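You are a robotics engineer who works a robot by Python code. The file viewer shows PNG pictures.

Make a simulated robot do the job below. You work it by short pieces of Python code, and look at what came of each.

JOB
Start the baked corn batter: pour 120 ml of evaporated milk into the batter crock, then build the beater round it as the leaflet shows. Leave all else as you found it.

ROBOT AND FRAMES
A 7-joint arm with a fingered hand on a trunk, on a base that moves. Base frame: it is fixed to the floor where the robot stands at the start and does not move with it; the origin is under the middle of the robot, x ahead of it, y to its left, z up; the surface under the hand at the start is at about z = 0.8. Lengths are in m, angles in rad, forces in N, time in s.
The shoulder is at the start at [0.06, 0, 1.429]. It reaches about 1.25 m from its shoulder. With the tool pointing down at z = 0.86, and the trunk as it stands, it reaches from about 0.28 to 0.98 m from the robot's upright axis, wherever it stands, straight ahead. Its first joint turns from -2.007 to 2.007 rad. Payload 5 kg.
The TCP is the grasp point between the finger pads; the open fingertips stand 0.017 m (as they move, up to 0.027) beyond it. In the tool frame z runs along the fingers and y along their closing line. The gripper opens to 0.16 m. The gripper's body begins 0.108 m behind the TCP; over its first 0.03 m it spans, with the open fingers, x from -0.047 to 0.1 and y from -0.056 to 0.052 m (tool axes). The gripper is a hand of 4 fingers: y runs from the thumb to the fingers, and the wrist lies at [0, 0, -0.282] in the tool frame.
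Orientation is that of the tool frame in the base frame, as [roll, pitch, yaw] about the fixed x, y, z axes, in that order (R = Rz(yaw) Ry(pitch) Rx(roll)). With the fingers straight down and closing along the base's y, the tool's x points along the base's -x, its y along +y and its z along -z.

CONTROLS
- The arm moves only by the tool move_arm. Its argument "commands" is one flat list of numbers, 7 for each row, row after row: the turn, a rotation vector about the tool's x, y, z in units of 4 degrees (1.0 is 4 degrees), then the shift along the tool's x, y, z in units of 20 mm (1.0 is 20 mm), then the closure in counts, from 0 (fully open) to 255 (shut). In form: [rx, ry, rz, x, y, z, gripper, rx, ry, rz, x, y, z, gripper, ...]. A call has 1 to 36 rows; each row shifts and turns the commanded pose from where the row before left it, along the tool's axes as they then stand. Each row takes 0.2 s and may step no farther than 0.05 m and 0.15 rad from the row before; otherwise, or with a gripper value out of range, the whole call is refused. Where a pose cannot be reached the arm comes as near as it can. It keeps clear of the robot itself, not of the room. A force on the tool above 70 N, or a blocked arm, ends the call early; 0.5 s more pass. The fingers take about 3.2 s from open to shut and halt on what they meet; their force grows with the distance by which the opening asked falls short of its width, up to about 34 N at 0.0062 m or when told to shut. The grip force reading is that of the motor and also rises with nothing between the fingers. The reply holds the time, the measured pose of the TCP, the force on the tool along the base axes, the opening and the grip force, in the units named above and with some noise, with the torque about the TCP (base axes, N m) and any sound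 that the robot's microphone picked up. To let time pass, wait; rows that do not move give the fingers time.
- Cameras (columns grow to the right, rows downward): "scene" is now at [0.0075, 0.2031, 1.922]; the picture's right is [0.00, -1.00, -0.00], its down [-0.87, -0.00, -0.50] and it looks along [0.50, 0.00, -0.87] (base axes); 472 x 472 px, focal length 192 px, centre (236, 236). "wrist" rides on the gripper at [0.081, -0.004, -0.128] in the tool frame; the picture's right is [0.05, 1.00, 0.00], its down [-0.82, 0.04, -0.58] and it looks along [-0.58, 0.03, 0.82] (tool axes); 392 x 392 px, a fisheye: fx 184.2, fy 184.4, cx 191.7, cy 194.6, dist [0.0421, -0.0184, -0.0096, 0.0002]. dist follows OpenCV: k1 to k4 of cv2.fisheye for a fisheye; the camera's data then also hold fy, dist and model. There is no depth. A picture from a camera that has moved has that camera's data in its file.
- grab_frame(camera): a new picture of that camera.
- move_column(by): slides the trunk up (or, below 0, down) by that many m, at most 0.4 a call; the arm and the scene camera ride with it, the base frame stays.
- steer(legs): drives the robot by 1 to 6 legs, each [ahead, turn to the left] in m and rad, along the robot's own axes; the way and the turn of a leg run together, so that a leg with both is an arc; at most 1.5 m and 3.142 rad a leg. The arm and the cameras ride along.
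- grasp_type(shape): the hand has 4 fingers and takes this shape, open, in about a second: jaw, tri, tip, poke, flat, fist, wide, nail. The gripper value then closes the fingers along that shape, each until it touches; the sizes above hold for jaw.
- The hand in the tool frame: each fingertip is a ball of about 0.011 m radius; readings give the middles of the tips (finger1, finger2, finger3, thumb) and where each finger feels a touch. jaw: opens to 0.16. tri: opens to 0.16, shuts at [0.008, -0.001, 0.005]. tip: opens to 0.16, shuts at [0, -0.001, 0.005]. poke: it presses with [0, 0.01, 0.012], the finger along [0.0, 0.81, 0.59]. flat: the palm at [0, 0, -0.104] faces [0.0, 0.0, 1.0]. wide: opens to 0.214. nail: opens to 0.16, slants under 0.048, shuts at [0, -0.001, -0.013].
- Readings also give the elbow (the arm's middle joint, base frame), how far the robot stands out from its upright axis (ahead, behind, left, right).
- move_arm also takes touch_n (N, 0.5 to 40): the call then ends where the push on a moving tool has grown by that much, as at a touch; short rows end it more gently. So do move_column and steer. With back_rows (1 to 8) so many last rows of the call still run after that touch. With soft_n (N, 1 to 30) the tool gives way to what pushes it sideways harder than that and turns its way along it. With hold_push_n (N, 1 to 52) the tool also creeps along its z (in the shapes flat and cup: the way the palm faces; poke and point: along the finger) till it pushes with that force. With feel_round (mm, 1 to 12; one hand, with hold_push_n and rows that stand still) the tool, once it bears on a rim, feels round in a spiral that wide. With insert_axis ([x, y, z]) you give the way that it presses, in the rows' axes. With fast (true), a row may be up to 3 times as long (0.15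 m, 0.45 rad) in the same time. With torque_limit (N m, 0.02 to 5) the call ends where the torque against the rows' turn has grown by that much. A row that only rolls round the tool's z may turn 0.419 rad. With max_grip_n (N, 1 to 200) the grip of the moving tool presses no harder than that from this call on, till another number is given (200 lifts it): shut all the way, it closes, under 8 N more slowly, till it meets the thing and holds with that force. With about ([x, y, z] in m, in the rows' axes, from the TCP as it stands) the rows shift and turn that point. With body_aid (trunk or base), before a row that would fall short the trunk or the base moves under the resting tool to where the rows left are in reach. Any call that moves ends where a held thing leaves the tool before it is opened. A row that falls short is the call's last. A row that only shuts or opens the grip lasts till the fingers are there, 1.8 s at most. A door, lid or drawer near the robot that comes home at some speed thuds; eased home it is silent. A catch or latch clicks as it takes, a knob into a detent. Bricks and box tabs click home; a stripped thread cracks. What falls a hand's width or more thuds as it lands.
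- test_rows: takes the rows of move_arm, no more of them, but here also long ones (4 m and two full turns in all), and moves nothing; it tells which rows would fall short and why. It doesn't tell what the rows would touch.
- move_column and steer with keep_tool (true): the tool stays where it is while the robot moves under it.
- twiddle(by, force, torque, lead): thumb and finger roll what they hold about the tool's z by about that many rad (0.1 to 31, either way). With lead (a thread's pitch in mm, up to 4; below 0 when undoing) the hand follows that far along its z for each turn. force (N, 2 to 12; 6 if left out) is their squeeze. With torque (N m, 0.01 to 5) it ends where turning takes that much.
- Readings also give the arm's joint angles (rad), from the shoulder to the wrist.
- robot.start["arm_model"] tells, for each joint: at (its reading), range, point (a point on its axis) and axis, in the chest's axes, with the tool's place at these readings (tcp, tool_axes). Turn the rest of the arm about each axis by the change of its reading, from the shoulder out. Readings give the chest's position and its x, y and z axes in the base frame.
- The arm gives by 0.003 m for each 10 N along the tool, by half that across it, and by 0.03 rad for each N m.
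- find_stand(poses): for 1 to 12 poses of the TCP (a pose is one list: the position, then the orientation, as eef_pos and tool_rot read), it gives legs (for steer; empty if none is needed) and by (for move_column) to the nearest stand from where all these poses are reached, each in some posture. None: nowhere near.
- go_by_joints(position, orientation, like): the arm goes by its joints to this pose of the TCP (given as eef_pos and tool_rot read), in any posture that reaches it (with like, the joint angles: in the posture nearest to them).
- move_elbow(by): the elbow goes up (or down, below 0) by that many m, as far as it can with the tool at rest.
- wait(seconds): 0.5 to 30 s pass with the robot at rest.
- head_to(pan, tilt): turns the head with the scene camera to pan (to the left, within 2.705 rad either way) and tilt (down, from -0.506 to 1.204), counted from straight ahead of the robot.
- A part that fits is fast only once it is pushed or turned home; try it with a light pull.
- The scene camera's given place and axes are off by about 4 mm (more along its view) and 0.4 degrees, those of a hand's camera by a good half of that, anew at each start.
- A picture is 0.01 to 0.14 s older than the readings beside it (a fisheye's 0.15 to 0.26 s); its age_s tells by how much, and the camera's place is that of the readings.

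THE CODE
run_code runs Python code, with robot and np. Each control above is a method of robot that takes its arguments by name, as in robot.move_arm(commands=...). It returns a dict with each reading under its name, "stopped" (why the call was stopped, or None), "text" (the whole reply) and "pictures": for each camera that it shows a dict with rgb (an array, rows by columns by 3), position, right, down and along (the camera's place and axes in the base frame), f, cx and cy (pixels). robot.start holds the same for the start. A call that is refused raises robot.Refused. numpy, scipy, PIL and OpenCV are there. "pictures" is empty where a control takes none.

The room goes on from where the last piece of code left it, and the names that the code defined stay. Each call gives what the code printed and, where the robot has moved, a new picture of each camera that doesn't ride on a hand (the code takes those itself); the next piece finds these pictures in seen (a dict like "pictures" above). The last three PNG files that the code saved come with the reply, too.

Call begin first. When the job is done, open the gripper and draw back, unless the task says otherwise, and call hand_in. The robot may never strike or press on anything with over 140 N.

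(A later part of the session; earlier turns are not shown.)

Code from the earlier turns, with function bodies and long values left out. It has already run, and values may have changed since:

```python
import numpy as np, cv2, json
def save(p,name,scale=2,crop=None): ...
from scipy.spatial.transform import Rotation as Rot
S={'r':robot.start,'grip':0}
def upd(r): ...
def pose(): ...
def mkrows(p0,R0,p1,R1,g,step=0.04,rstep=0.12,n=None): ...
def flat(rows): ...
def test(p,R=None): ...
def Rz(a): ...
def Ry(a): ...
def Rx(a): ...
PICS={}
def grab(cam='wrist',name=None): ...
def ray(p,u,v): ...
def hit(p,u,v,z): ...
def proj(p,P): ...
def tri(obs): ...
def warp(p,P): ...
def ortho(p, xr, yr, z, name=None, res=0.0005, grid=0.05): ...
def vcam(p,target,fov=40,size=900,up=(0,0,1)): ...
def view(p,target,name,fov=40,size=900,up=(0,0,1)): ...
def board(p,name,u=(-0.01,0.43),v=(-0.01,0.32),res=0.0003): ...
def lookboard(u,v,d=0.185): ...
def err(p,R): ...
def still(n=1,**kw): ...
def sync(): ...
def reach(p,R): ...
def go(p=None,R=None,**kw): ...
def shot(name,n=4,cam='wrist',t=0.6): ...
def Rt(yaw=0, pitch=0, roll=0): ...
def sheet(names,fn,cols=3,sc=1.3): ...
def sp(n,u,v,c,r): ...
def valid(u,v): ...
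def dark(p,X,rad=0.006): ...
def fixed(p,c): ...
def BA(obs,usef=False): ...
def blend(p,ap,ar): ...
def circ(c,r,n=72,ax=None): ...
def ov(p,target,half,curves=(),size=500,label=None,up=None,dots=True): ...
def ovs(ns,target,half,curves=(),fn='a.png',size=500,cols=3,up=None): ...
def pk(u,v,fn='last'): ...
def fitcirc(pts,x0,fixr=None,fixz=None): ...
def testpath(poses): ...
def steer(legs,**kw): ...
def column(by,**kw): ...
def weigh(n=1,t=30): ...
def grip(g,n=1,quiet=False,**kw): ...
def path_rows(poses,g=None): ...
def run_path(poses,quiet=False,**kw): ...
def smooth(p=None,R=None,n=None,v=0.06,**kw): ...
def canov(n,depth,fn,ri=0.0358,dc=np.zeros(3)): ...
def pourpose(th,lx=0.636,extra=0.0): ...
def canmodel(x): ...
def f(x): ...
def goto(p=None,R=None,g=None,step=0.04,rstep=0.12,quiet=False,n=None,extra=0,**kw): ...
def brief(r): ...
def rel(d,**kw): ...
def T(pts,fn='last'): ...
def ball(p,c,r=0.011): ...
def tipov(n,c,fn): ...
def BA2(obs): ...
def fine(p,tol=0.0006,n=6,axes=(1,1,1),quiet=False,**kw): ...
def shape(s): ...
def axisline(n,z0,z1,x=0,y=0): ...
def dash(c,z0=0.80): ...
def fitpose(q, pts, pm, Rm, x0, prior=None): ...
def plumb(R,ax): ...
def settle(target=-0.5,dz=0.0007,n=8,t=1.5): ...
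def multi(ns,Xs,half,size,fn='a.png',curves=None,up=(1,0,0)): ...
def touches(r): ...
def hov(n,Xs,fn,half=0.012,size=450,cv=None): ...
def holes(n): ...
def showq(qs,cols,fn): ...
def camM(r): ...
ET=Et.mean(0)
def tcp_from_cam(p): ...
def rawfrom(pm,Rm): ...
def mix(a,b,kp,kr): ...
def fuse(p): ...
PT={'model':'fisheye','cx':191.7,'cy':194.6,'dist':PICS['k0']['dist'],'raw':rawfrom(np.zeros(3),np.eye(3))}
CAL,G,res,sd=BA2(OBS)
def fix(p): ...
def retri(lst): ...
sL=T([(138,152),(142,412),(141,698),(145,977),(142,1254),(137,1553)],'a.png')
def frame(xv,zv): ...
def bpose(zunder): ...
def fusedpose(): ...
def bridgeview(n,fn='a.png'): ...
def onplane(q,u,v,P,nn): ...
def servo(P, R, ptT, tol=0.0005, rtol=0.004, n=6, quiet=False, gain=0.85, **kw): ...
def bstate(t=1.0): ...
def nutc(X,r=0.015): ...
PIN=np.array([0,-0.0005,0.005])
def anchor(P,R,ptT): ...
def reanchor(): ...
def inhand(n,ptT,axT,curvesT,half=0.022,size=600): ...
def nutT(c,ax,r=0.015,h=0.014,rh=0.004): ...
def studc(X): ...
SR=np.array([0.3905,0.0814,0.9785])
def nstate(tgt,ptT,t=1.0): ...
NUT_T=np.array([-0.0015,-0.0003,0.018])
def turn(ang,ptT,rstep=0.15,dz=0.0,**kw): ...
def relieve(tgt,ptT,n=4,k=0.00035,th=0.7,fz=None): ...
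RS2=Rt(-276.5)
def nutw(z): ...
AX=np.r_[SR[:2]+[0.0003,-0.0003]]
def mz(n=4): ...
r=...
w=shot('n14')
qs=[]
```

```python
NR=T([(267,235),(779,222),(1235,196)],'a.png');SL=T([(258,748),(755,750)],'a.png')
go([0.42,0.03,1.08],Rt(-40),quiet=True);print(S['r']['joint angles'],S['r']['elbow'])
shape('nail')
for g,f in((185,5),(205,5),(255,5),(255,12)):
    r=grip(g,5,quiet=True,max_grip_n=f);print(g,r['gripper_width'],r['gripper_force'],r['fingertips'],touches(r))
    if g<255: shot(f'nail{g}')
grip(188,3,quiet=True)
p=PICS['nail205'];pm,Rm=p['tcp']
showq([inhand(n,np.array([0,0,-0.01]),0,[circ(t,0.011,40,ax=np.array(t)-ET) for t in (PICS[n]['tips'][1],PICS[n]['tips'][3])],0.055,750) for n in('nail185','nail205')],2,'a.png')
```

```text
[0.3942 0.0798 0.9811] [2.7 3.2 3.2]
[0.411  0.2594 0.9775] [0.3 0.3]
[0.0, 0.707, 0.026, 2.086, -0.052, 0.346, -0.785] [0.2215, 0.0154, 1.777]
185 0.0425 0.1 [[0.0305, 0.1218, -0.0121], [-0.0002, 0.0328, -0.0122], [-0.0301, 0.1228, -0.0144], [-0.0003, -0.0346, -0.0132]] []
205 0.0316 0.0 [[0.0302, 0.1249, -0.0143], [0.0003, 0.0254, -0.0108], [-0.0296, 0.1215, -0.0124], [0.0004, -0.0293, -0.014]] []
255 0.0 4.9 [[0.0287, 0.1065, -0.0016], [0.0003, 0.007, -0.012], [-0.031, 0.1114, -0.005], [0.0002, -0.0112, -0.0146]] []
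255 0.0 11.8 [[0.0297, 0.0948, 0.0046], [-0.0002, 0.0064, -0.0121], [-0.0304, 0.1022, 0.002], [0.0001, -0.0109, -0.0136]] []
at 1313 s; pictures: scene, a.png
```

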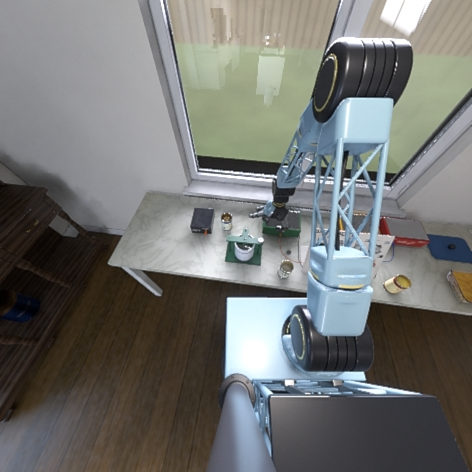

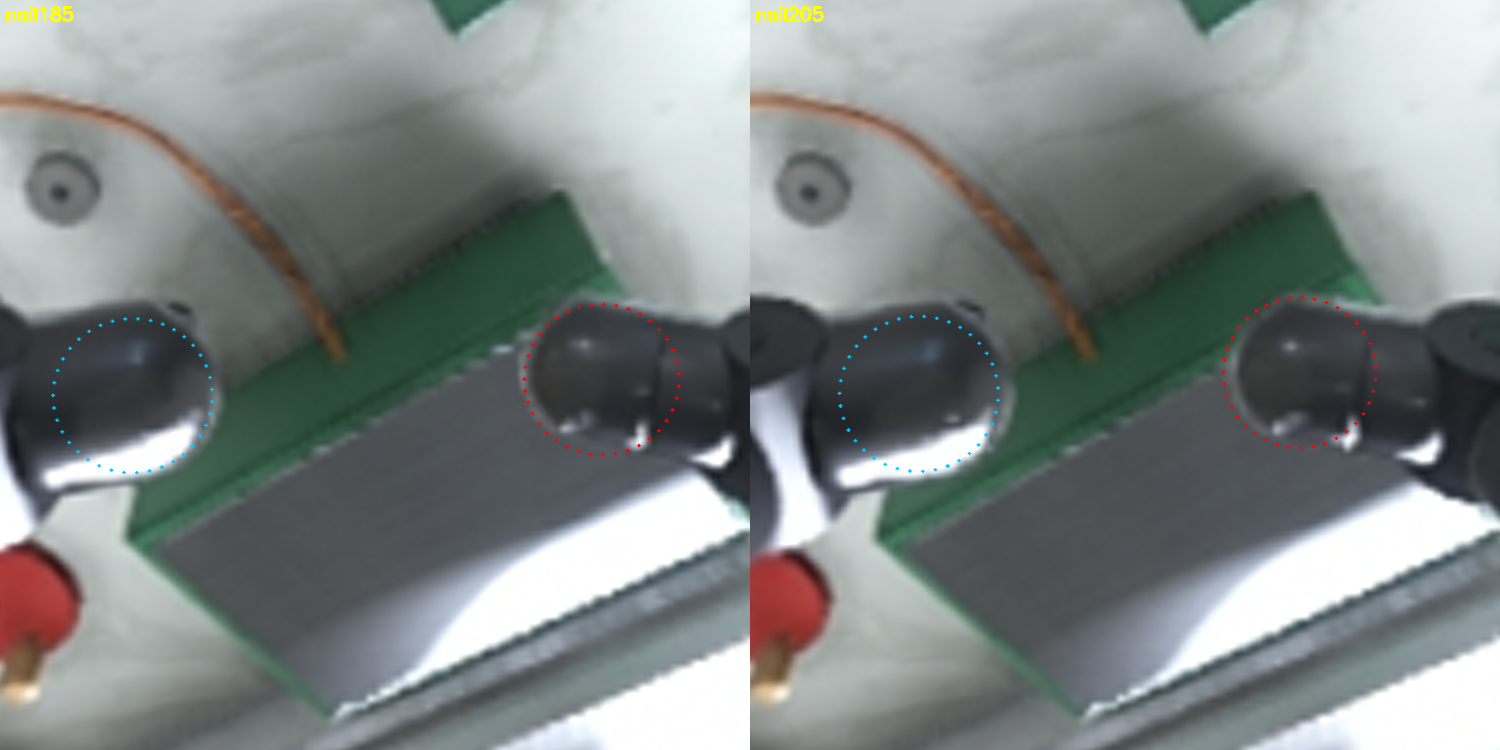

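```python
RN1=Rt(3)
go([0.42,-0.03,1.08],RN1,quiet=True)
go([0.425,-0.06,0.86],RN1,quiet=True,step=0.02,touch_n=4)
go([0.415,-0.095,0.845],RN1,quiet=True,step=0.005,touch_n=3);w=shot('o0');save(w,'a.png',2.5)
def nutc(X,r=0.015): return [circ(X,r,48),circ(X-[0,0,0.012],r,48),circ(X,0.004,24)]
N1=np.array([0.4100,-0.1226,0.812])
multi(['o0','n4'],[N1],0.025,500,'b.png',curves=nutc)
s=grab('scene');view(s,[0.41,-0.15,0.98],'c.png',28,800);
```

```text
time:1320.0 | eef_pos:[0.4261, -0.0417, 0.9778] | tool_rot:[3.137, 0.004, -3.082] | wrist_force:[-0.9, 0.4, 0.2] | moment:[0.04, 0.02, -0.02] | gripper_width:0.0407 | gripper_force:0.0
    ['touch: [[0.0299, 0.1244, -0.0046], -, -, -]', "stopped in row 7: the force on the tool changed by as much as was asked; the commanded pose now lies on the row's line, as far along as the tool got"]
time:1321.0 | eef_pos:[0.4263, -0.0414, 0.9765] | tool_rot:[3.13, 0.002, -3.082] | wrist_force:[-0.1, 1.2, 2.4] | moment:[0.24, 0.09, 0.01] | gripper_width:0.0407 | gripper_force:0.1
    ['touch: [[0.0301, 0.1245, -0.0058], -, -, -]', "stopped in row 3: the force on the tool changed by as much as was asked; the commanded pose now lies on the row's line, as far along as the tool got"]
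at 1322 s; pictures: scene, a.png, b.png, c.png
```

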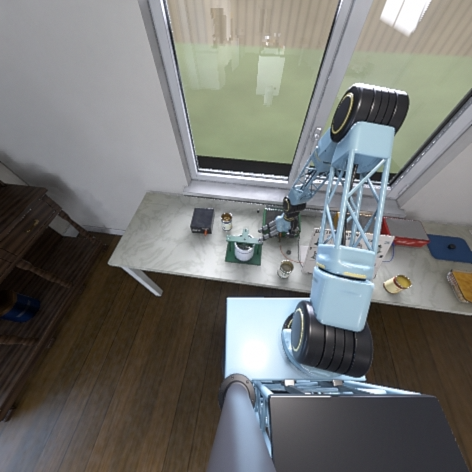

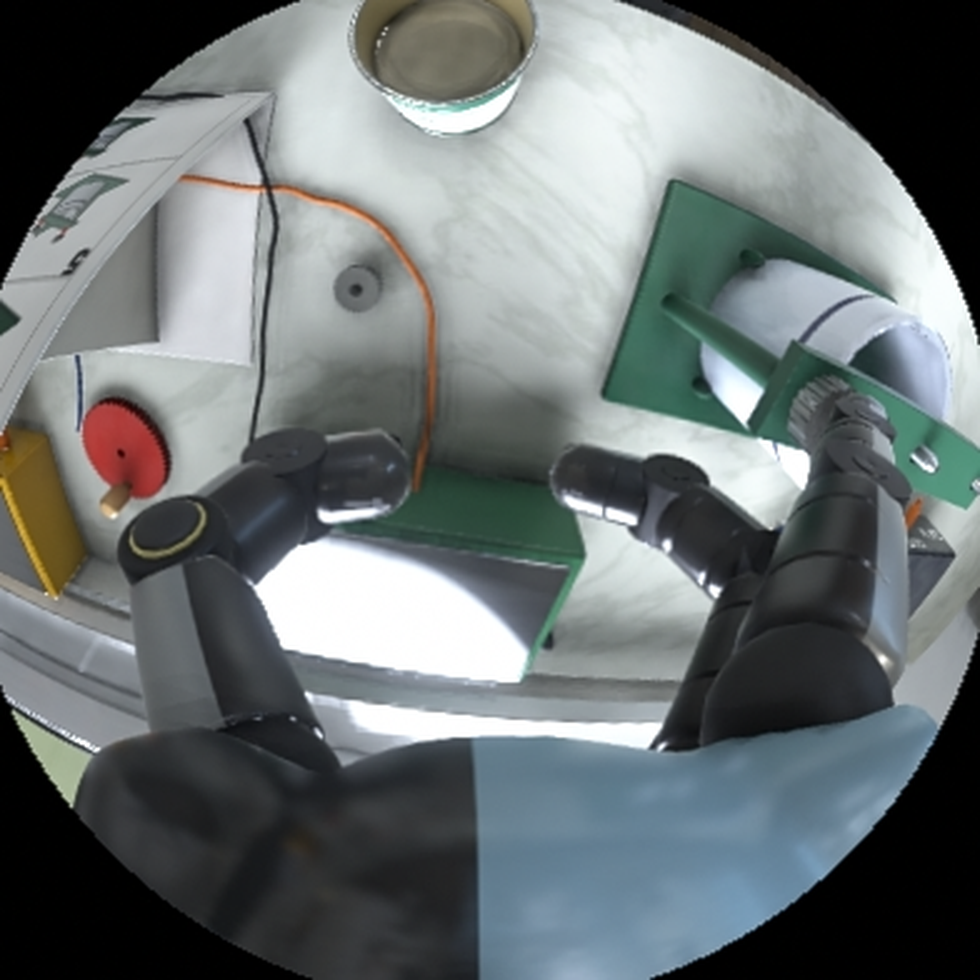

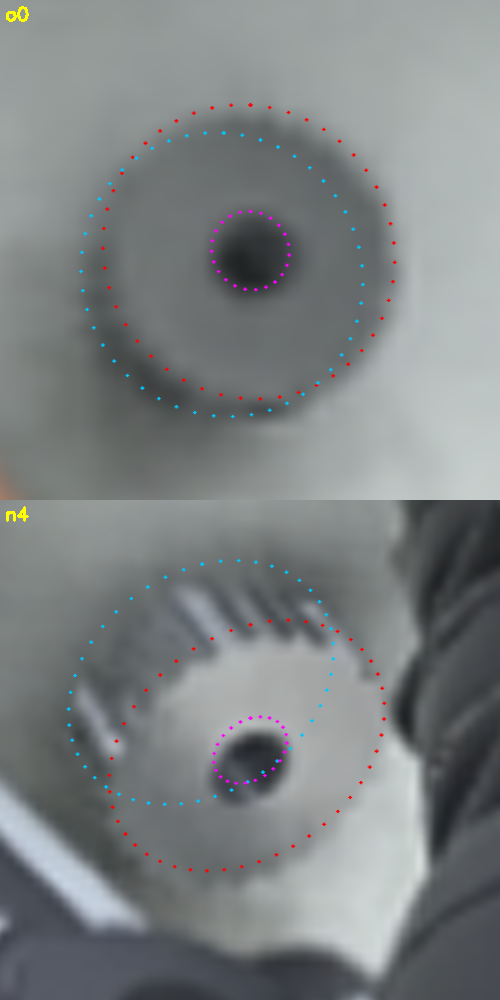

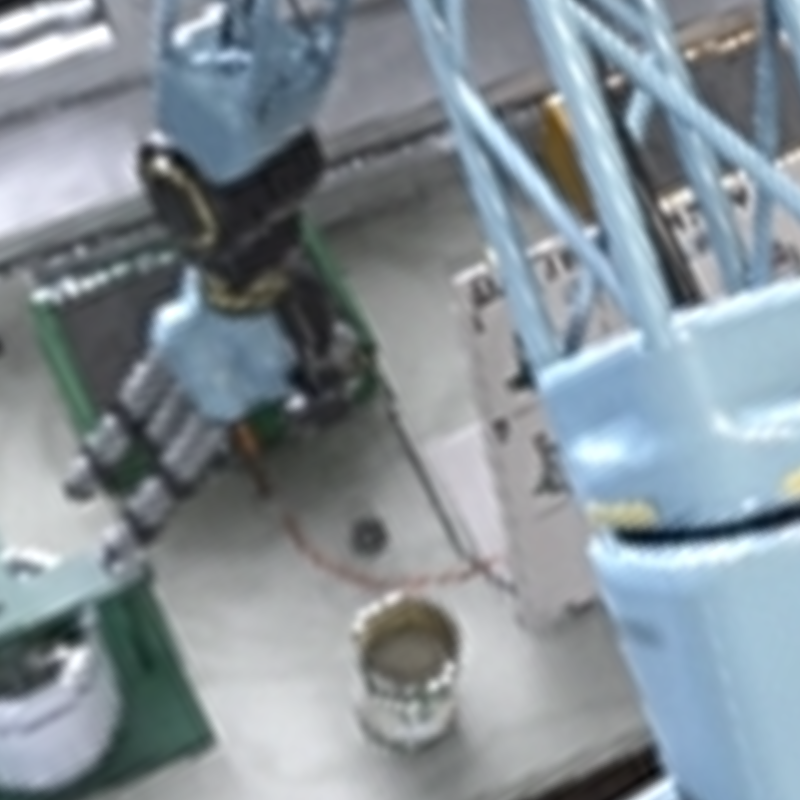

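```python
rel([0,0,0.03],step=0.01,quiet=True)
PTc=fixed(PT,CAL)
def onx(u,v,x):
    d=ray(PTc,u/2.5,v/2.5);return (PTc['position']+d*(x-PTc['position'][0])/d[0]).round(3)
print('nail .04 thumb',onx(283,455,0.014),onx(168,527,0.02),onx(270,725,0.015),'finger',onx(672,472,0.012))
print('tip .047 thumb',onx(323,443,0.014),onx(200,515,0.02),'finger',onx(655,455,0.012),onx(744,542,0.013),'idle',onx(860,410,0.042),onx(870,465,0.043))
print('jaw .16',onx(203,442,0.014),onx(185,521,0.02),onx(830,445,0.043))
P_=PICS
def T2(name,*a):
    X,e=tri([(P_[n],u/2.5,v/2.5) for n,u,v in a]);print(name,X.round(3),np.round(e,1));return X
T2('green FL',('t4',543,272),('t3',361,263),('t1',514,513),('b0',637,136));T2('green FR',('t4',231,246),('t3',99,275),('t1',269,484));T2('green BL',('t4',501,462),('t3',341,461),('t1',486,620))
T2('yellow FL',('w0',236,344),('t5',593,420));T2('yellow FR',('w0',24,340),('t5',372,387),('t6',523,497));T2('yellow BL',('w0',257,528),('t5',556,529))
T2('red FL',('t5',334,367),('t6',470,488));T2('leaflet TR',('t5',447,306),('w1',80,415),('L0',159,414));T2('leaflet TL',('t5',920,427),('w1',610,476),('t1',123,519))
T2('gusset tip',('w0',499,202),('t4',186,164),('n0',835,318));T2('gusset2',('w0',190,189))if 0 else 0
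T2('cream can',('t5',377,68),('t6',595,125),('d1',797,220));T2('cap',('t3',393,449),('t4',534,450),('p4',644,53),('cr1',635,420),('p3',625,102))
T2('gear knob',('w0',397,385),('t5',661,438),('t4',122,320));T2('corn can',('t2',508,541),('t3',664,366),('cr1',386,78))
```

```text
nail .04 thumb [ 0.014 -0.055 -0.025] [ 0.02  -0.067 -0.064] [ 0.015 -0.032 -0.1  ] finger [ 0.012  0.053 -0.023]
tip .047 thumb [ 0.014 -0.045 -0.018] [ 0.02  -0.061 -0.059] finger [ 0.012  0.051 -0.014] [ 0.013  0.061 -0.054] idle [ 0.042  0.105 -0.032] [ 0.043  0.077 -0.065]
jaw .16 [ 0.014 -0.084 -0.019] [ 0.02  -0.064 -0.061] [ 0.043  0.07  -0.058]
green FL [0.554 0.047 0.882] [1.9 8.  1.6 4.3]
green FR [ 0.532 -0.195  0.881] [0.7 1.1 0.6]
green BL [0.727 0.027 0.875] [0.5 0.7 0.4]
yellow FL [ 0.542 -0.466  0.877] [1.2 0.8]
yellow FR [ 0.514 -0.711  0.872] [0.6 1.2 0.8]
yellow BL [ 0.707 -0.486  0.875] [0.6 0.4]
red FL [ 0.502 -0.758  0.866] [2.4 2.8]
leaflet TR [ 0.384 -0.617  1.063] [1.6 1.1 1.4]
leaflet TL [ 0.427 -0.199  1.062] [0.2 1.4 1.7]
gusset tip [ 0.45  -0.285  0.807] [0.6 1.5 1.4]
cream can [ 0.197 -0.694  0.903] [0.7 1.2 0.3]
cap [0.753 0.065 0.808] [0.5 0.5 0.4 0.9 0.8]
gear knob [ 0.588 -0.359  0.838] [0.9 1.5 1.9]
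corn can [0.61  0.29  0.905] [0.6 1.1 2.3]
at 1323 s; pictures: scene
```

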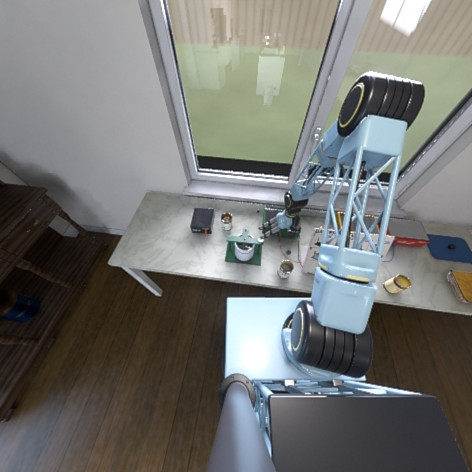

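```python
def sd_box(c,h,yaw=-6.3,R=None):
    R=Rz(yaw) if R is None else R;c=np.array(c);h=np.array(h)
    def f(P):
        q=np.abs((P-c)@R)-h;return np.linalg.norm(np.maximum(q,0),axis=-1)+np.minimum(q.max(-1),0)
    return f
def sd_cyl(x,y,r,z0,z1):
    def f(P):
        q=np.stack([np.hypot(P[...,0]-x,P[...,1]-y)-r,np.abs(P[...,2]-(z0+z1)/2)-(z1-z0)/2],-1)
        return np.linalg.norm(np.maximum(q,0),axis=-1)+np.minimum(q.max(-1),0)
    return f
def sd_quad(A,B,C,th=0.003):
    A,B,C=map(np.array,(A,B,C));u=B-A;v=C-A;n=np.cross(u,v);n/=np.linalg.norm(n);e1=u/np.linalg.norm(u);e2=np.cross(n,e1)
    return sd_box(A+(u+v)/2,[np.linalg.norm(u)/2,abs(v@e2)/2,th],R=np.stack([e1,e2,n],1))
board_=sd_quad([0.267,-0.183,0.80],[0.222,-0.600,0.80],[0.427,-0.199,1.064])
def gusset(y0):
    A=np.array([0.257+(y0+0.27)*0.11,y0,0.80]);b=sd_box(A+Rz(-6.3)@[0.1,0,0.1],[0.1,0.003,0.1])
    return lambda P:np.maximum(b(P),-((P-[0.267,-0.185,0.8])@np.array([0.855,-0.094,-0.51])))
OBST={'green':sd_box([0.628,-0.085,0.838],[0.089,0.124,0.04]),'yellow':sd_box([0.611,-0.598,0.838],[0.085,0.125,0.04]),'red':sd_box([0.572,-0.89,0.838],[0.086,0.125,0.04]),
'leaflet':board_,'gus1':gusset(-0.265),'gus2':gusset(-0.515),'milk':sd_cyl(0.2736,-0.075,0.038,0.8,0.901),'cream':sd_cyl(0.197,-0.694,0.04,0.8,0.915),'corn':sd_cyl(0.61,0.29,0.035,0.8,0.905),
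'v24':sd_box([0.615,0.455,0.84],[0.075,0.06,0.045]),'plate':sd_box([0.403,0.17,0.806],[0.078,0.114,0.006],-5.4),'crock':sd_cyl(0.403,0.17,0.06,0.81,0.942),
'postR':sd_cyl(0.394,0.080,0.007,0.8,0.96),'postL':sd_cyl(0.411,0.2594,0.007,0.8,0.979),'bridge':sd_box([0.4025,0.17,0.961],[0.02,0.108,0.007],-5.4),'barm':sd_box([0.452,0.165,0.957],[0.032,0.018,0.009],-5.4),
'shaft':sd_cyl(0.4025,0.1695,0.005,0.9,0.982),'pin':sd_cyl(0.466,0.1635,0.004,0.95,0.988),'nutR':sd_cyl(0.394,0.080,0.015,0.966,0.982),
'window':sd_box([0.99,0.0,1.4],[0.1,2,0.8]),'sill':sd_box([0.875,0.0,0.82],[0.1,2,0.04])}
S['shape']='nail'
def shape(s):
    r=upd(robot.grasp_type(shape=s));S['grip']=0;S['shape']=s;return r
def handsph(sh=None,g=None,squeeze=False):
    sh=sh or S['shape'];g=S['grip'] if g is None else g
    w=0.16*(1-g/255) if g<250 else max(S['r']['gripper_width'],0);h=w/2;out=[]
    def chain(pts,rs,tag):
        for (a,ra),(b,rb) in zip(zip(pts,rs),zip(pts[1:],rs[1:])):
            for t in np.linspace(0,1,5): out.append((np.array(a)*(1-t)+np.array(b)*t,ra*(1-t)+rb*t,tag))
    nail=sh=='nail' and w<0.048
    k=h/0.08
    def active(x):
        if nail: chain([(x,h+0.011,-0.012),(x,h+0.033,-0.023),(x,0.065,-0.06),(x,0.035,-0.11)],[0.012,0.013,0.014,0.017],'finger')
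        else: chain([(x,h+0.011,0.006),(x,h+0.028-0.02*k**2,-0.014-0.008*k),(x,0.06+0.015*k,-0.056),(x,0.035,-0.11)],[0.012,0.013,0.014,0.017],'finger')
    def idle(x):
        chain([(x,0.124,-0.014),(x,0.105,-0.032),(x,0.077,-0.065),(x,0.035,-0.11)],[0.011,0.013,0.014,0.017],'idle')
        if squeeze or g>=250: chain([(x,0.095,0.005),(x,0.085,-0.02),(x,0.068,-0.058)],[0.012,0.013,0.014],'idle')
    active(0)
    for x in(0.03,-0.03): (active if sh=='jaw' else idle)(x)
    if nail: chain([(0,-h-0.013,-0.014),(0,-h-0.035,-0.025),(0,-0.067,-0.064),(0,-0.032,-0.10)],[0.013,0.017,0.02,0.02],'thumb')
    else: chain([(0,-h-0.013,0.004),(0,-h-0.024+0.02*k**2,-0.018),(0,-0.063-0.008*np.sin(np.pi*k),-0.06),(0,-0.032,-0.10)],[0.013,0.017,0.02,0.02],'thumb')
    for x in(-0.025,0.025):
        for y in(-0.03,0.028): chain([(x,y,-0.133),(x*0.6,y*0.6,-0.19)],[0.026,0.03],'palm')
    chain([(0,0,-0.19),(0,0,-0.33)],[0.048,0.06],'wrist');chain([(0.076,-0.004,-0.133),(0.05,0,-0.17)],[0.026,0.03],'cam')
    return np.array([o[0] for o in out]),np.array([o[1] for o in out]),[o[2] for o in out]
def clear(p,R,skip=(),**kw):
    C,r,tags=handsph(**kw);W=np.array(p)+C@R.T;res=[]
    for k,f in OBST.items():
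        if k in skip:continue
        d=f(W)-r;i=np.argmin(d);res.append((round(float(d[i])*1000),k,tags[i]))
    return sorted(res)
def pathclear(p,R,start=None,skip=(),**kw):
    p0,R0=start or S['cmd'];rv=Rot.from_matrix(R0.T@R).as_rotvec();p=np.array(p,float)
    n=int(max(2,np.linalg.norm(p-p0)/0.008,np.linalg.norm(rv)/0.06));best={}
    for t in np.linspace(0,1,n+1)[1:]:
        for d,k,tag in clear(p0+(p-p0)*t,R0@Rot.from_rotvec(rv*t).as_matrix(),skip,**kw)[:4]:
            if k not in best or d<best[k][0]:best[k]=(d,k,tag,round(float(t),2))
    return sorted(best.values())[:3]
def mv(p=None,R=None,skip=(),margin=6,sm=False,**kw):
    p0,R0=S['cmd'];p=p0 if p is None else np.array(p,float);R=R0 if R is None else R
    c=pathclear(p,R,skip=skip)
    if c[0][0]<margin: raise RuntimeError(f'clearance {c}')
    kw.setdefault('quiet',True)
    r=smooth(p,R,**kw) if sm else go(p,R,**kw)
    if r['stopped']: raise RuntimeError('stopped: '+r['stopped'])
    return r
print(clear([0.4263,-0.0414,0.9765],RN1)[:3])
for yaw in(-30,-15,0,15,30):
    print(yaw,clear([N1[0],N1[1],0.803],Rt(yaw))[:4])
way=[([0.44,-0.085,1.03],RN1),([0.44,-0.095,0.90],RN1),([0.41,-0.1226,0.83],RN1)];st=S['cmd']
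for p,R in way: print(p,pathclear(p,R,st));st=(np.array(p),R)
```

```text
[(-2, 'nutR', 'idle'), (12, 'bridge', 'idle'), (20, 'postR', 'idle')]
-30 [(21, 'milk', 'cam'), (23, 'leaflet', 'wrist'), (35, 'green', 'idle'), (41, 'plate', 'idle')]
-15 [(21, 'milk', 'cam'), (23, 'leaflet', 'wrist'), (39, 'plate', 'idle'), (59, 'postR', 'idle')]
0 [(22, 'leaflet', 'palm'), (28, 'milk', 'cam'), (40, 'plate', 'idle'), (62, 'postR', 'idle')]
15 [(19, 'leaflet', 'cam'), (38, 'milk', 'idle'), (39, 'plate', 'idle'), (58, 'postR', 'idle')]
30 [(1, 'leaflet', 'cam'), (13, 'milk', 'idle'), (47, 'plate', 'idle'), (64, 'green', 'thumb')]
[0.44, -0.085, 1.03] [(32, 'nutR', 'idle', 0.17), (38, 'leaflet', 'thumb', 1.0), (46, 'bridge', 'idle', 0.17)]
[0.44, -0.095, 0.9] [(19, 'bridge', 'idle', 0.56), (22, 'nutR', 'idle', 0.44), (28, 'leaflet', 'thumb', 0.25)]
[0.41, -0.1226, 0.83] [(17, 'leaflet', 'palm', 1.0), (38, 'postR', 'idle', 0.1), (48, 'bridge', 'idle', 0.1)]
at 1323 s; pictures: none, as the robot has not moved
```

```python
RN1=Rt(-3);N1=np.array([0.4093,-0.1228,0.812])
reanchor()
mv([0.44,-0.085,1.03],RN1)
mv([0.44,-0.097,0.90],step=0.01,touch_n=4)
mv([N1[0],N1[1],0.832],step=0.008,touch_n=4)
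w=shot('o1');save(w,'a.png',2.5);print(w['tcp'][0])
multi(['o1'],[N1],0.025,600,'b.png',curves=nutc)
```

```text
[ 0.40878544 -0.1209377   0.83073183]
at 1334 s; pictures: scene, a.png, b.png
```

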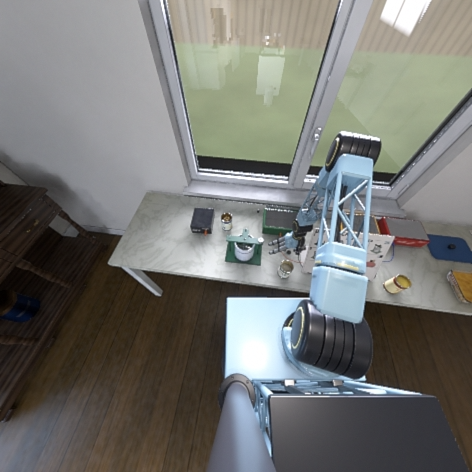

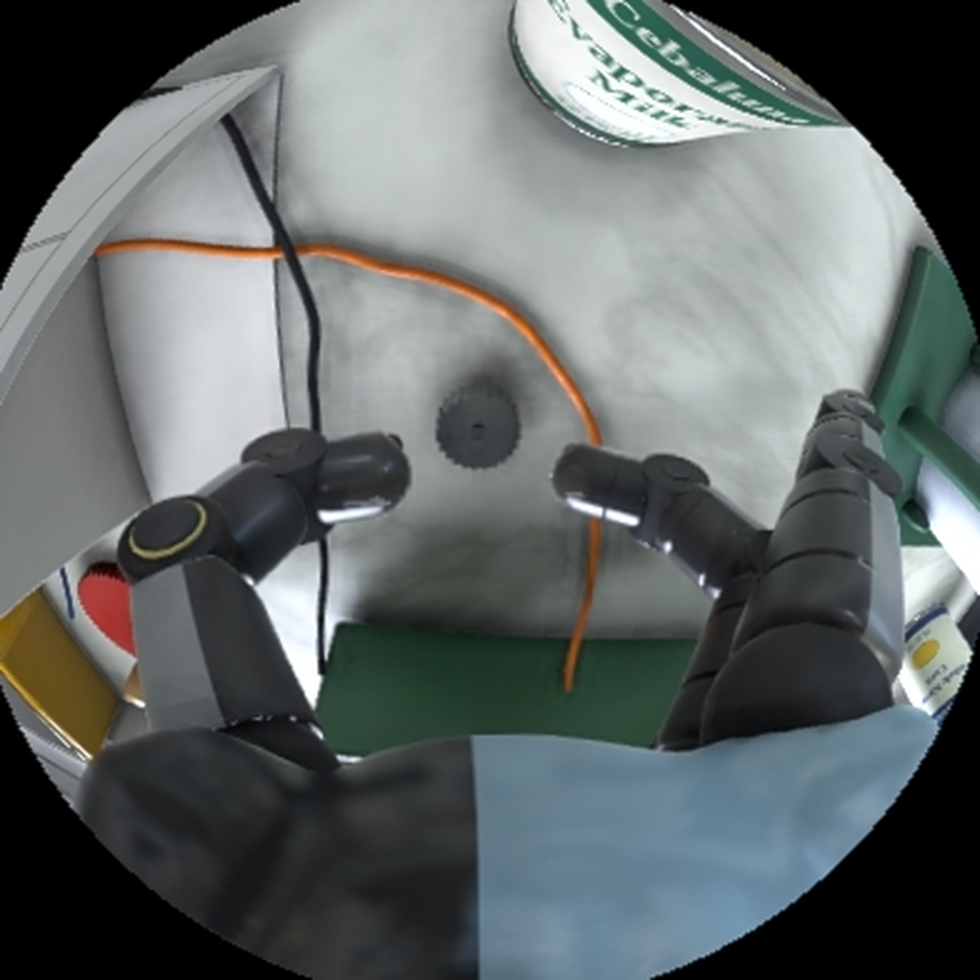

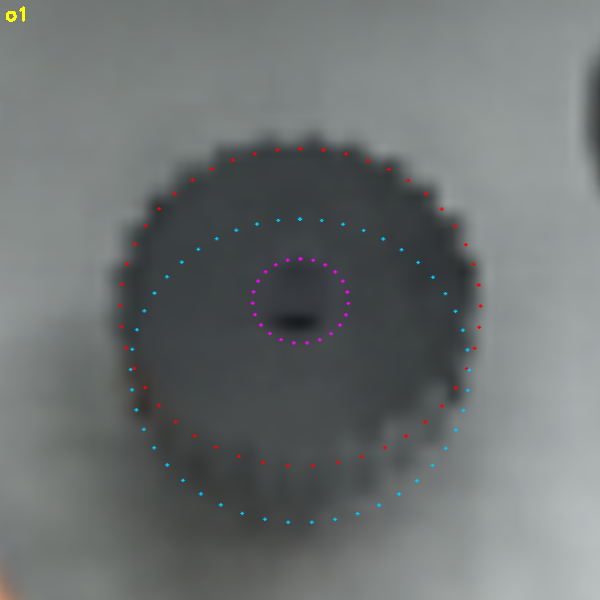

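```python
NP=np.array([0,-0.001,0.0])
servo(np.r_[N1[:2]+[0.0003,0.0002],0.818],RN1,NP,tol=0.0008,rtol=0.008,n=4,touch_n=4)
r=rel([0,0,-0.024],step=0.0015,touch_n=2.5)
w=shot('o2');print(w['tcp'][0],S['r']['fingertips'])
r=grip(205,3,max_grip_n=6)
r=grip(220,4,max_grip_n=6)
w=shot('o3');sheet(['o2','o3'],'a.png',2,2)
```

```text
servo [-0.8  0.8 12.7] [ 0.2 -1.2  4. ]
  servo [ 0.3 -0.2  2.1] [ 0.7 -1.5  4.1]
  servo [-0.2 -1.1  2.4] [ 0.1 -1.3  4.1]
  servo [0.3 0.4 0.7] [ 0.1 -1.3  4.1]
time:1341.1 | eef_pos:[0.4107, -0.1219, 0.7993] | tool_rot:[3.141, 0.001, 3.093] | wrist_force:[0.7, 0.2, 1.8] | moment:[0.0, 0.02, 0.01] | gripper_width:0.0411 | gripper_force:0.0
    ['touch: [-, [0.0006, 0.0255, -0.001], -, -]', "stopped in row 14: the force on the tool changed by as much as was asked; the commanded pose now lies on the row's line, as far along as the tool got"]
[ 0.41079541 -0.12111547  0.79935747] [[0.0309, 0.1214, -0.013], [-0.0001, 0.032, -0.0117], [-0.0305, 0.1252, -0.0152], [-0.0004, -0.0334, -0.0132]]
time:1343.4 | eef_pos:[0.4107, -0.1218, 0.7992] | tool_rot:[3.14, 0.001, 3.093] | wrist_force:[-0.6, 0.0, 1.1] | mean force:[0.13, 0.35, 1.3] | moment:[0.03, 0.07, 0.0] | gripper_width:0.0309 | gripper_force:0.1
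    ['touch: [-, [0.0019, 0.0191, -0.0008], -, -]']
   tips [[0.0294, 0.1252, -0.0145], [0.001, 0.0264, -0.0108], [-0.0305, 0.1252, -0.0152], [0.0, -0.029, -0.0142]]
time:1344.9 | eef_pos:[0.4105, -0.1201, 0.8019] | tool_rot:[3.123, 0.001, 3.094] | wrist_force:[-0.2, 3.4, 5.6] | mean force:[-0.18, 1.35, 2.25] | moment:[0.64, 0.01, -0.01] | gripper_width:0.0248 | gripper_force:6.3
    ['touch: [[0.0298, 0.1128, 0.003], [0.0008, 0.0149, -0.0123], [-0.03, 0.1123, 0.0031], [-0.0011, -0.0153, -0.0145]]']
   tips [[0.0302, 0.1127, -0.0059], [0.0001, 0.0237, -0.0126], [-0.03, 0.1132, -0.0069], [-0.0001, -0.0252, -0.0149]]
at 1345 s; pictures: scene, a.png
```

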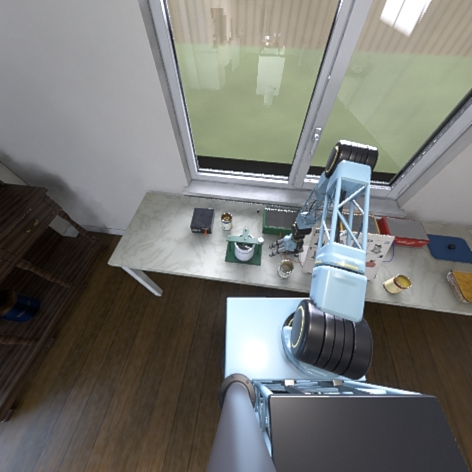

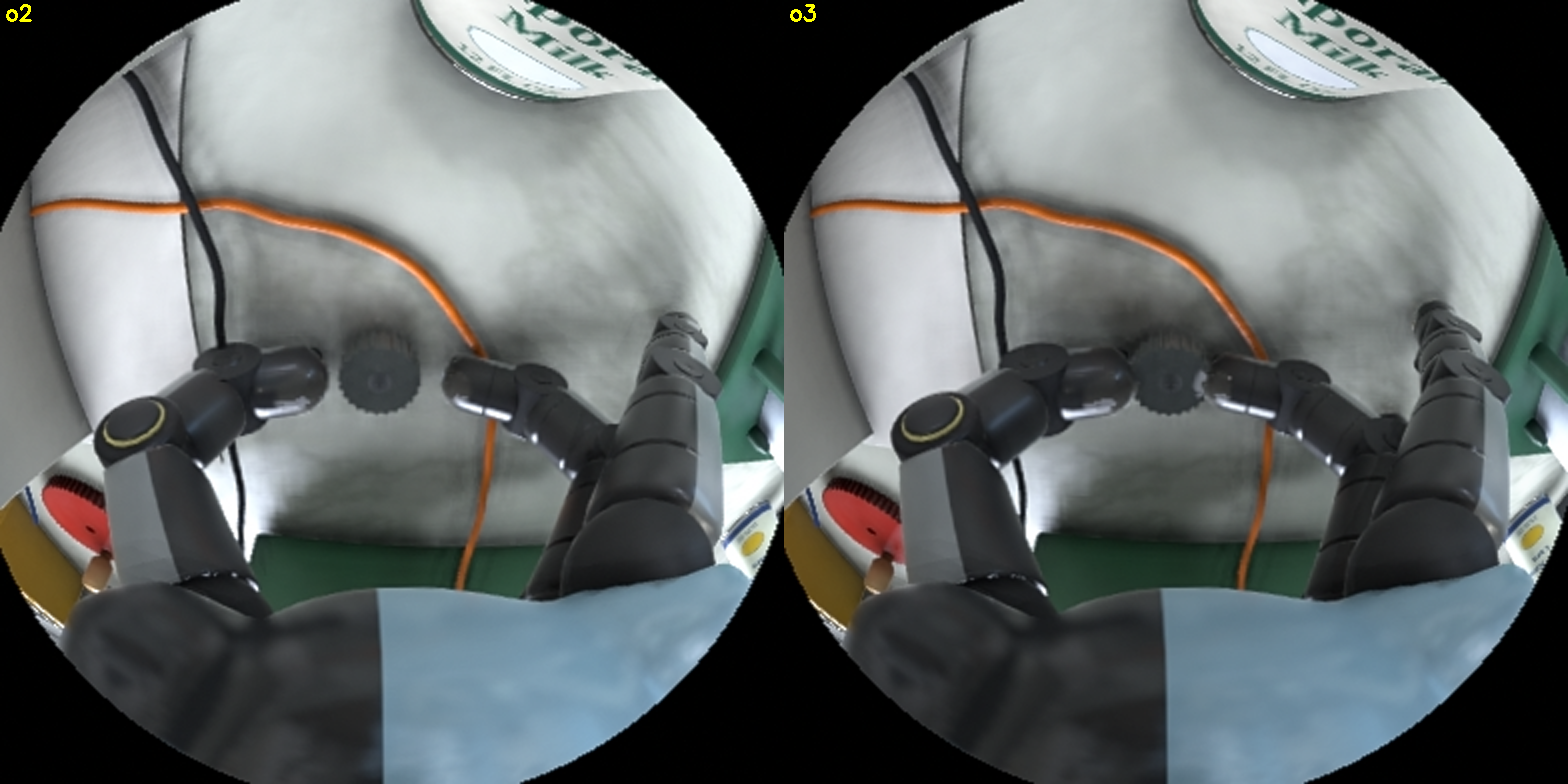

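```python
for i in range(4):
    r=rel([0,0,0.004],quiet=True);r=upd(robot.wait(seconds=0.6))
    print(r['eef_pos'],r['mean force'],r['gripper_width'],r['gripper_force'],touches(r))
smooth(S['cmd'][0]+[0,0,0.012],n=8,quiet=True)
w=shot('o4');print(w['tips'])
c0=np.array([-0.001,-0.0005,-0.0135])
showq([inhand(n,c0,0,nutT(c0,[0,0,1],h=0.012),0.025,700) for n in('o3','o4')],2,'a.png')
```

```text
[0.4101, -0.1171, 0.8051] [0.25, 2.94, 5.98] 0.025 6.2 ['touch: [[0.0295, 0.1056, 0.0083], [0.0011, 0.0148, -0.0124], [-0.03, 0.1055, 0.0079], [-0.0022, -0.0149, -0.0136]]']
[0.409, -0.1199, 0.8093] [0.24, 1.29, 2.7] 0.025 6.0 ['touch: [[0.0295, 0.1018, 0.0096], [0.0005, 0.0148, -0.0116], [-0.0299, 0.1028, 0.0108], [-0.0014, -0.0151, -0.0142]]']
[0.4098, -0.1206, 0.8118] [0.11, 0.38, 0.32] 0.025 5.8 ['touch: [[0.0291, 0.101, 0.012], [0.0009, 0.0149, -0.0117], -, [-0.0019, -0.0144, -0.0144]]']
[0.4103, -0.1206, 0.8165] [-0.43, 0.28, -0.36] 0.025 5.9 ['touch: [-, [0.0008, 0.0145, -0.0114], -, [-0.0013, -0.0143, -0.0138]]']
[[0.0301, 0.099, 0.0025], [0.0001, 0.0237, -0.0126], [-0.0301, 0.1013, 0.0025], [-0.0001, -0.0252, -0.0149]]
at 1353 s; pictures: scene, a.png
```

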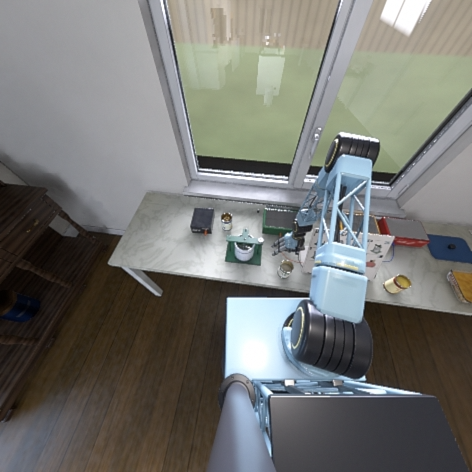

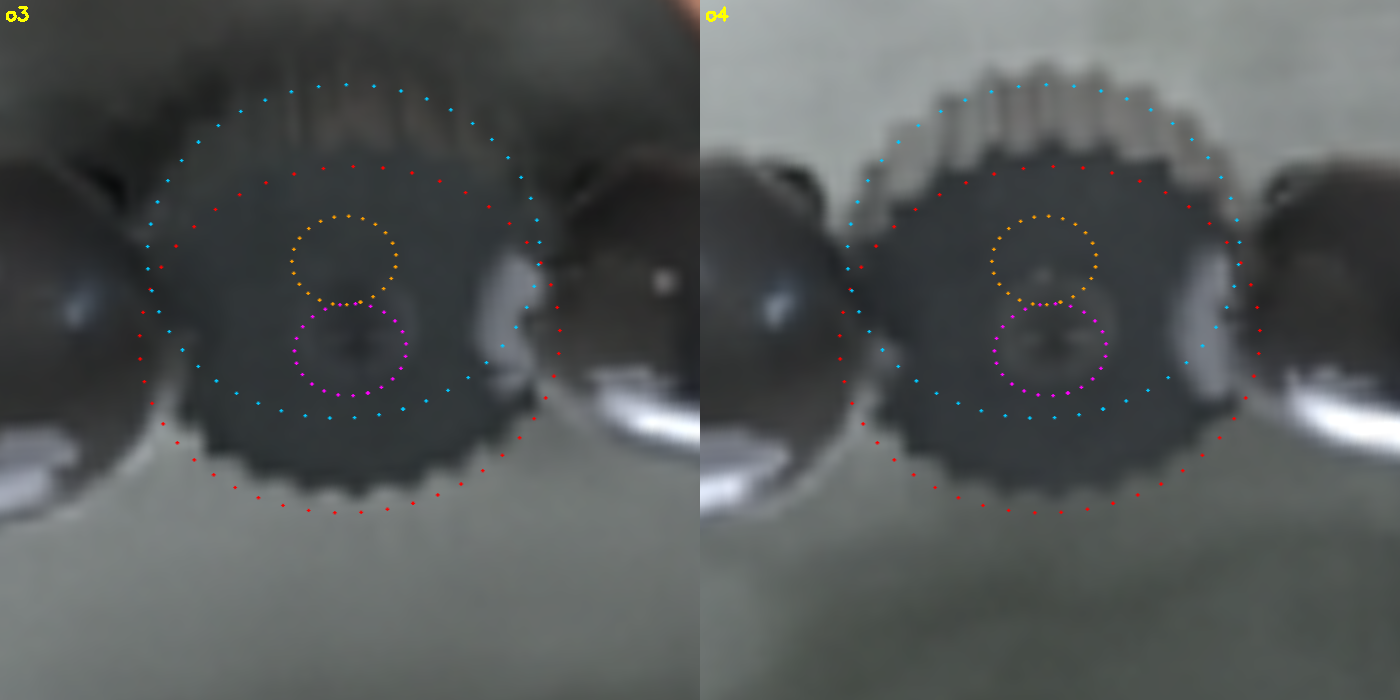

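```python
_hs=handsph
def handsph(sh=None,g=None,squeeze=False): return _hs(sh,g,squeeze or S['r']['gripper_force']>2)
NUT_T=np.array([0.0003,-0.0005,-0.001])
mv([0.44,-0.097,0.90],sm=True,v=0.04)
mv([0.44,-0.088,1.04],sm=True,v=0.05)
mv([0.42,0.10,1.05],Rt(0),sm=True,v=0.06)
mv([0.411,0.2594,1.02],Rt(0),sm=True,v=0.06);shot('o5')
mv([0.411,0.2594,1.02],Rt(84),sm=True);shot('o6')
mv([0.411,0.2594,1.005],sm=True);shot('o7');brief(S['r'])
SL=np.array([0.411,0.2594,0.978])
qs=[ov(PICS[n],SL,0.015,studc(SL),450,n,up=(1,0,0)) for n in('o5','o6','o7')]
c1=NUT_T-[0,0,0.012]
qs+=[inhand(n,c1,0,nutT(c1,[0,0,1],h=0.012),0.025,450) for n in('o5','o6','o7')];showq(qs,3,'a.png')
```

```text
time:1373.5 | eef_pos:[0.4103, 0.2603, 1.0056] | tool_rot:[-3.137, 0.001, -1.677] | wrist_force:[1.2, -0.3, 0.2] | mean force:[0.24, 0.08, -0.41] | moment:[-0.03, -0.02, 0.01] | gripper_width:0.025 | gripper_force:6.3
    ['touch: [-, [0.0011, 0.0141, -0.0119], -, [-0.001, -0.0149, -0.0142]]']
at 1374 s; pictures: scene, a.png
```

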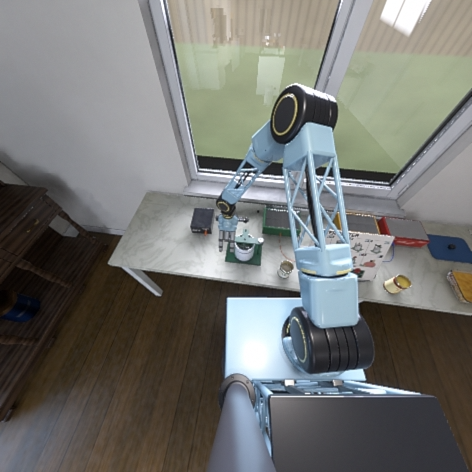

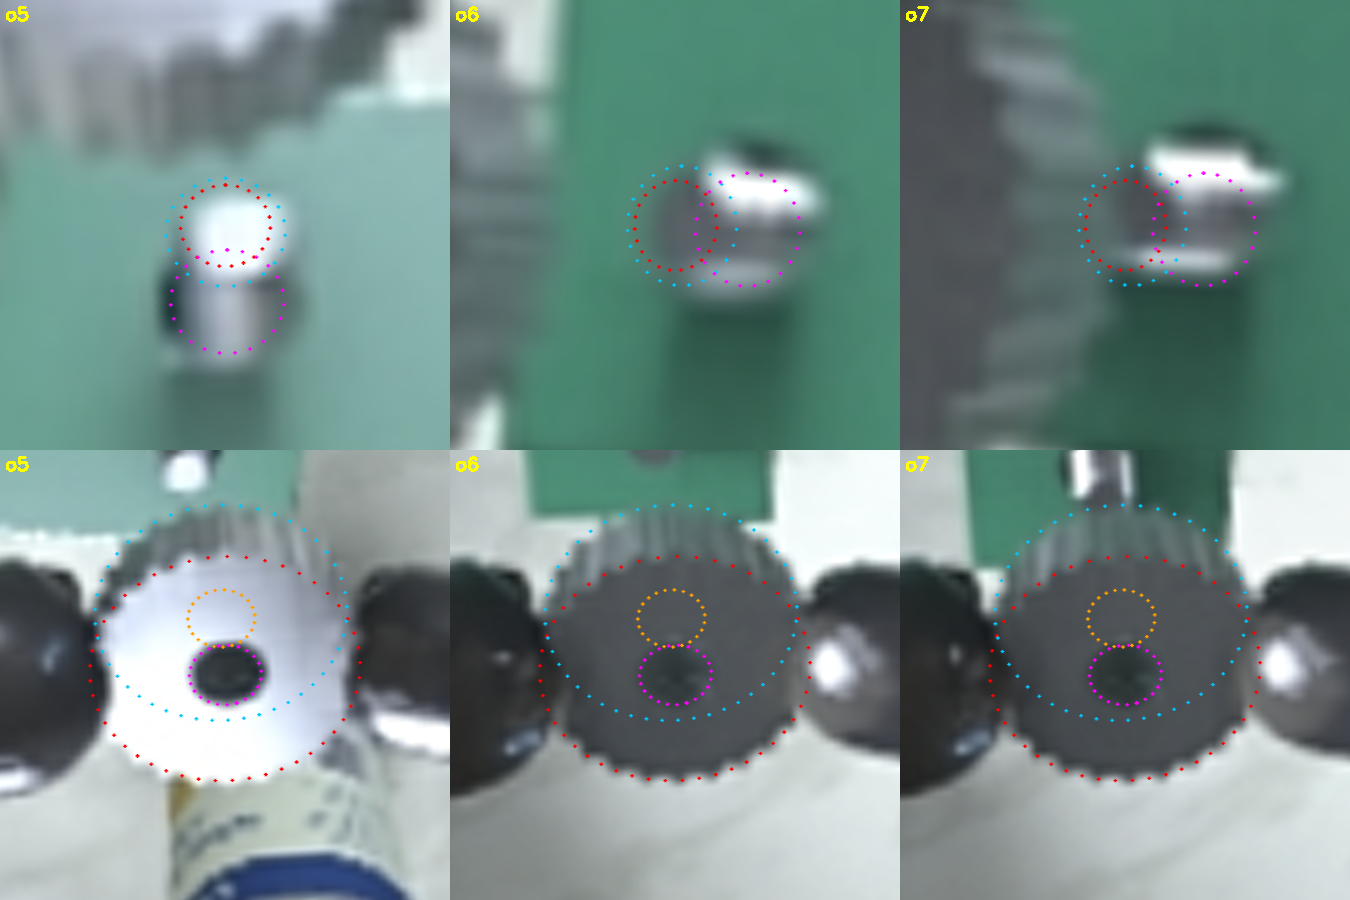

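```python
SL=np.array([0.4113,0.2586,0.977]);RL0=Rt(84)
servo(SL+[0,0,0.004],RL0,NUT_T,tol=0.0005,rtol=0.007,n=5,touch_n=3)
r,e=nstate(SL,NUT_T)
for i in range(14):
    rel(np.r_[-e[:2]*0.5*(e[2]>-0.002),-0.0009],quiet=True);r,e=nstate(SL,NUT_T)
    if r['mean force'][2]>0.4 or e[2]<-0.007:break
w=shot('o8');c1=NUT_T-[0,0,0.012]
showq([inhand('o8',c1,0,nutT(c1,[0,0,1],h=0.012),0.03,800)],1,'a.png')
```

```text
servo [-0.4  1.7 25.4] [-0.5 -4.6 -1.6]
  servo [-0.6 -0.3  3.2] [ 0.3 -4.2 -1.9]
  servo [0.8 1.2 0.6] [-1.1  5.5 -1.4]
  servo [-0.9  0.1  0.9] [-0.9  5.6 -2.1]
  servo [ 0.7  0.3 -1.1] [ 0.1 -3.5 -0.9]
  servo [ 0.3  0.3 -0.7] [-0.1 -2.9 -1.2]
[0.3 0.3 3.3] [0.33, -0.06, -0.42] [0.0, 0.0, -0.04] 0.025 5.7 ['touch: [-, [0.0016, 0.0136, -0.0118], -, [-0.0012, -0.0143, -0.014]]']
[-0.5  1.   2.7] [-0.32, -0.11, -0.46] [0.03, -0.03, 0.01] 0.025 6.0 ['touch: [-, [0.001, 0.014, -0.0115], -, [-0.0012, -0.0148, -0.0136]]']
[-0.5  1.   2.7] [0.15, -0.05, -0.58] [-0.01, 0.0, 0.03] 0.025 5.7 ['touch: [-, [0.0012, 0.0146, -0.012], -, [-0.0012, -0.0157, -0.0143]]']
[0.1 1.7 2.1] [-0.23, 0.05, -0.54] [0.02, 0.02, 0.02] 0.025 5.8 ['touch: [-, [0.0015, 0.0137, -0.0122], -, [-0.0006, -0.0154, -0.0138]]']
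[ 1. -2.  1.] [-0.25, 0.45, 0.25] [-0.05, -0.01, -0.01] 0.025 6.6 ['touch: [-, [0.0011, 0.0144, -0.0117], -, [-0.0009, -0.0151, -0.0137]]']
[ 0.6  0.4 -0.8] [-0.17, 0.51, -0.26] [0.01, 0.03, -0.01] 0.025 5.8 ['touch: [-, [0.001, 0.0147, -0.0122], -, [-0.0009, -0.0152, -0.0147]]']
[ 0.6  0.4 -0.8] [-0.48, 0.63, -0.17] [0.0, -0.03, -0.01] 0.025 6.0 ['touch: [-, [0.0005, 0.0152, -0.0123], -, [-0.0008, -0.0154, -0.0142]]']
[-0.3 -0.6 -3.1] [0.57, 1.19, 0.13] [-0.02, 0.04, -0.05] 0.025 5.5 ['touch: [-, [0.001, 0.0143, -0.0129], -, [-0.001, -0.0152, -0.0134]]']
[-0.3 -0.6 -3.1] [0.8, 0.93, -0.07] [-0.03, 0.03, 0.0] 0.025 5.7 ['touch: [-, [0.001, 0.0136, -0.0123], -, [-0.0015, -0.0149, -0.0137]]']
[ 0.2 -2.  -3.2] [2.07, 1.53, -0.09] [0.0, 0.01, -0.05] 0.025 6.1 ['touch: [-, [0.0011, 0.0142, -0.0116], -, [-0.0012, -0.0151, -0.0139]]']
[ 0.  -0.4 -5.1] [0.8, 1.12, 0.84] [-0.02, 0.02, 0.02] 0.0249 6.0 ['touch: [-, [0.001, 0.0136, -0.0122], -, [-0.0007, -0.0155, -0.0143]]']
at 1396 s; pictures: scene, a.png
```

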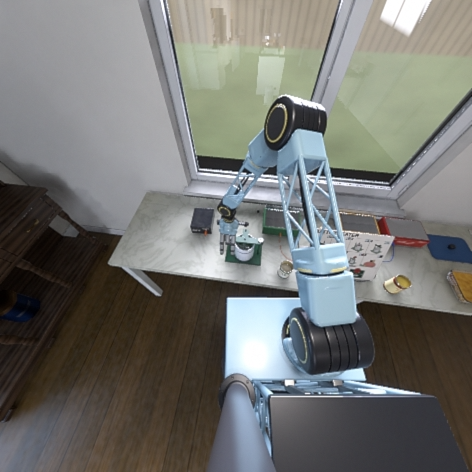

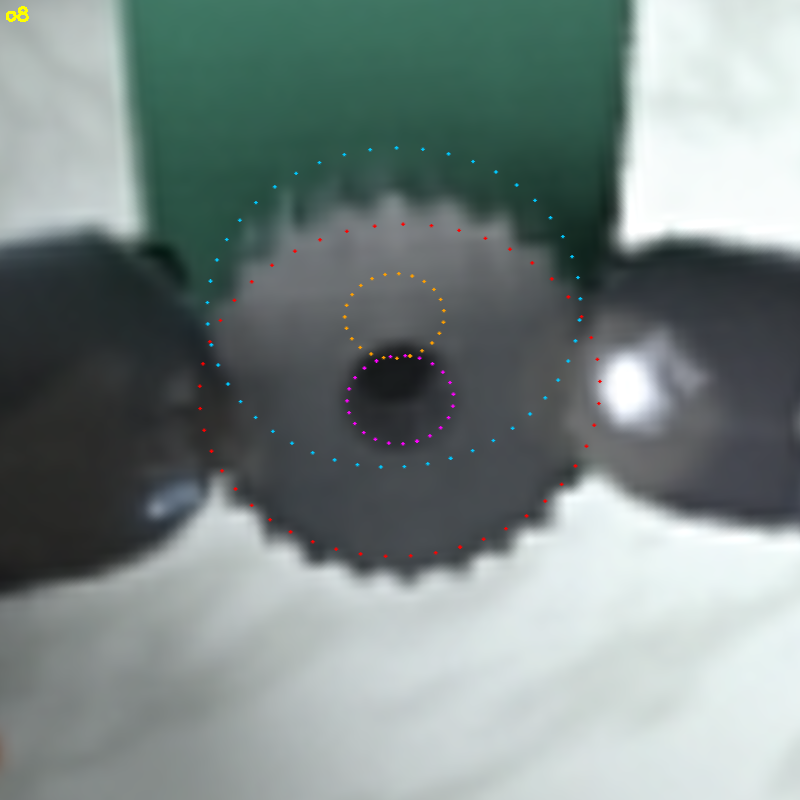

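```python
for i in range(3):
    F=np.array(r['mean force']);rel(np.r_[np.clip(F[:2]*0.0005,-0.001,0.001)+[0,0.0003],0],quiet=True);r,e=nstate(SL,NUT_T)
    shot(f'o9{i}',2)
showq([inhand(f'o9{i}',c1,0,nutT(c1,[0,0,1],h=0.012),0.025,500) for i in range(3)],3,'a.png')
```

```text
[ 0.3  0.2 -4.3] [0.31, 0.29, -0.61] [0.01, -0.02, -0.02] 0.025 6.0 ['touch: [-, [0.0011, 0.0156, -0.0115], -, [-0.0006, -0.0132, -0.0141]]']
[-0.2  0.4 -4.6] [1.45, 0.05, -0.08] [-0.03, 0.0, -0.03] 0.025 6.0 ['touch: [-, [0.0003, 0.0134, -0.0123], -, [-0.0016, -0.0153, -0.0141]]']
[ 0.7  1.1 -4.2] [0.15, 0.19, -0.14] [-0.03, 0.01, 0.0] 0.0253 6.3 ['touch: [-, [0.0019, 0.0153, -0.012], -, [-0.0007, -0.0145, -0.0141]]']
at 1403 s; pictures: scene, a.png
```

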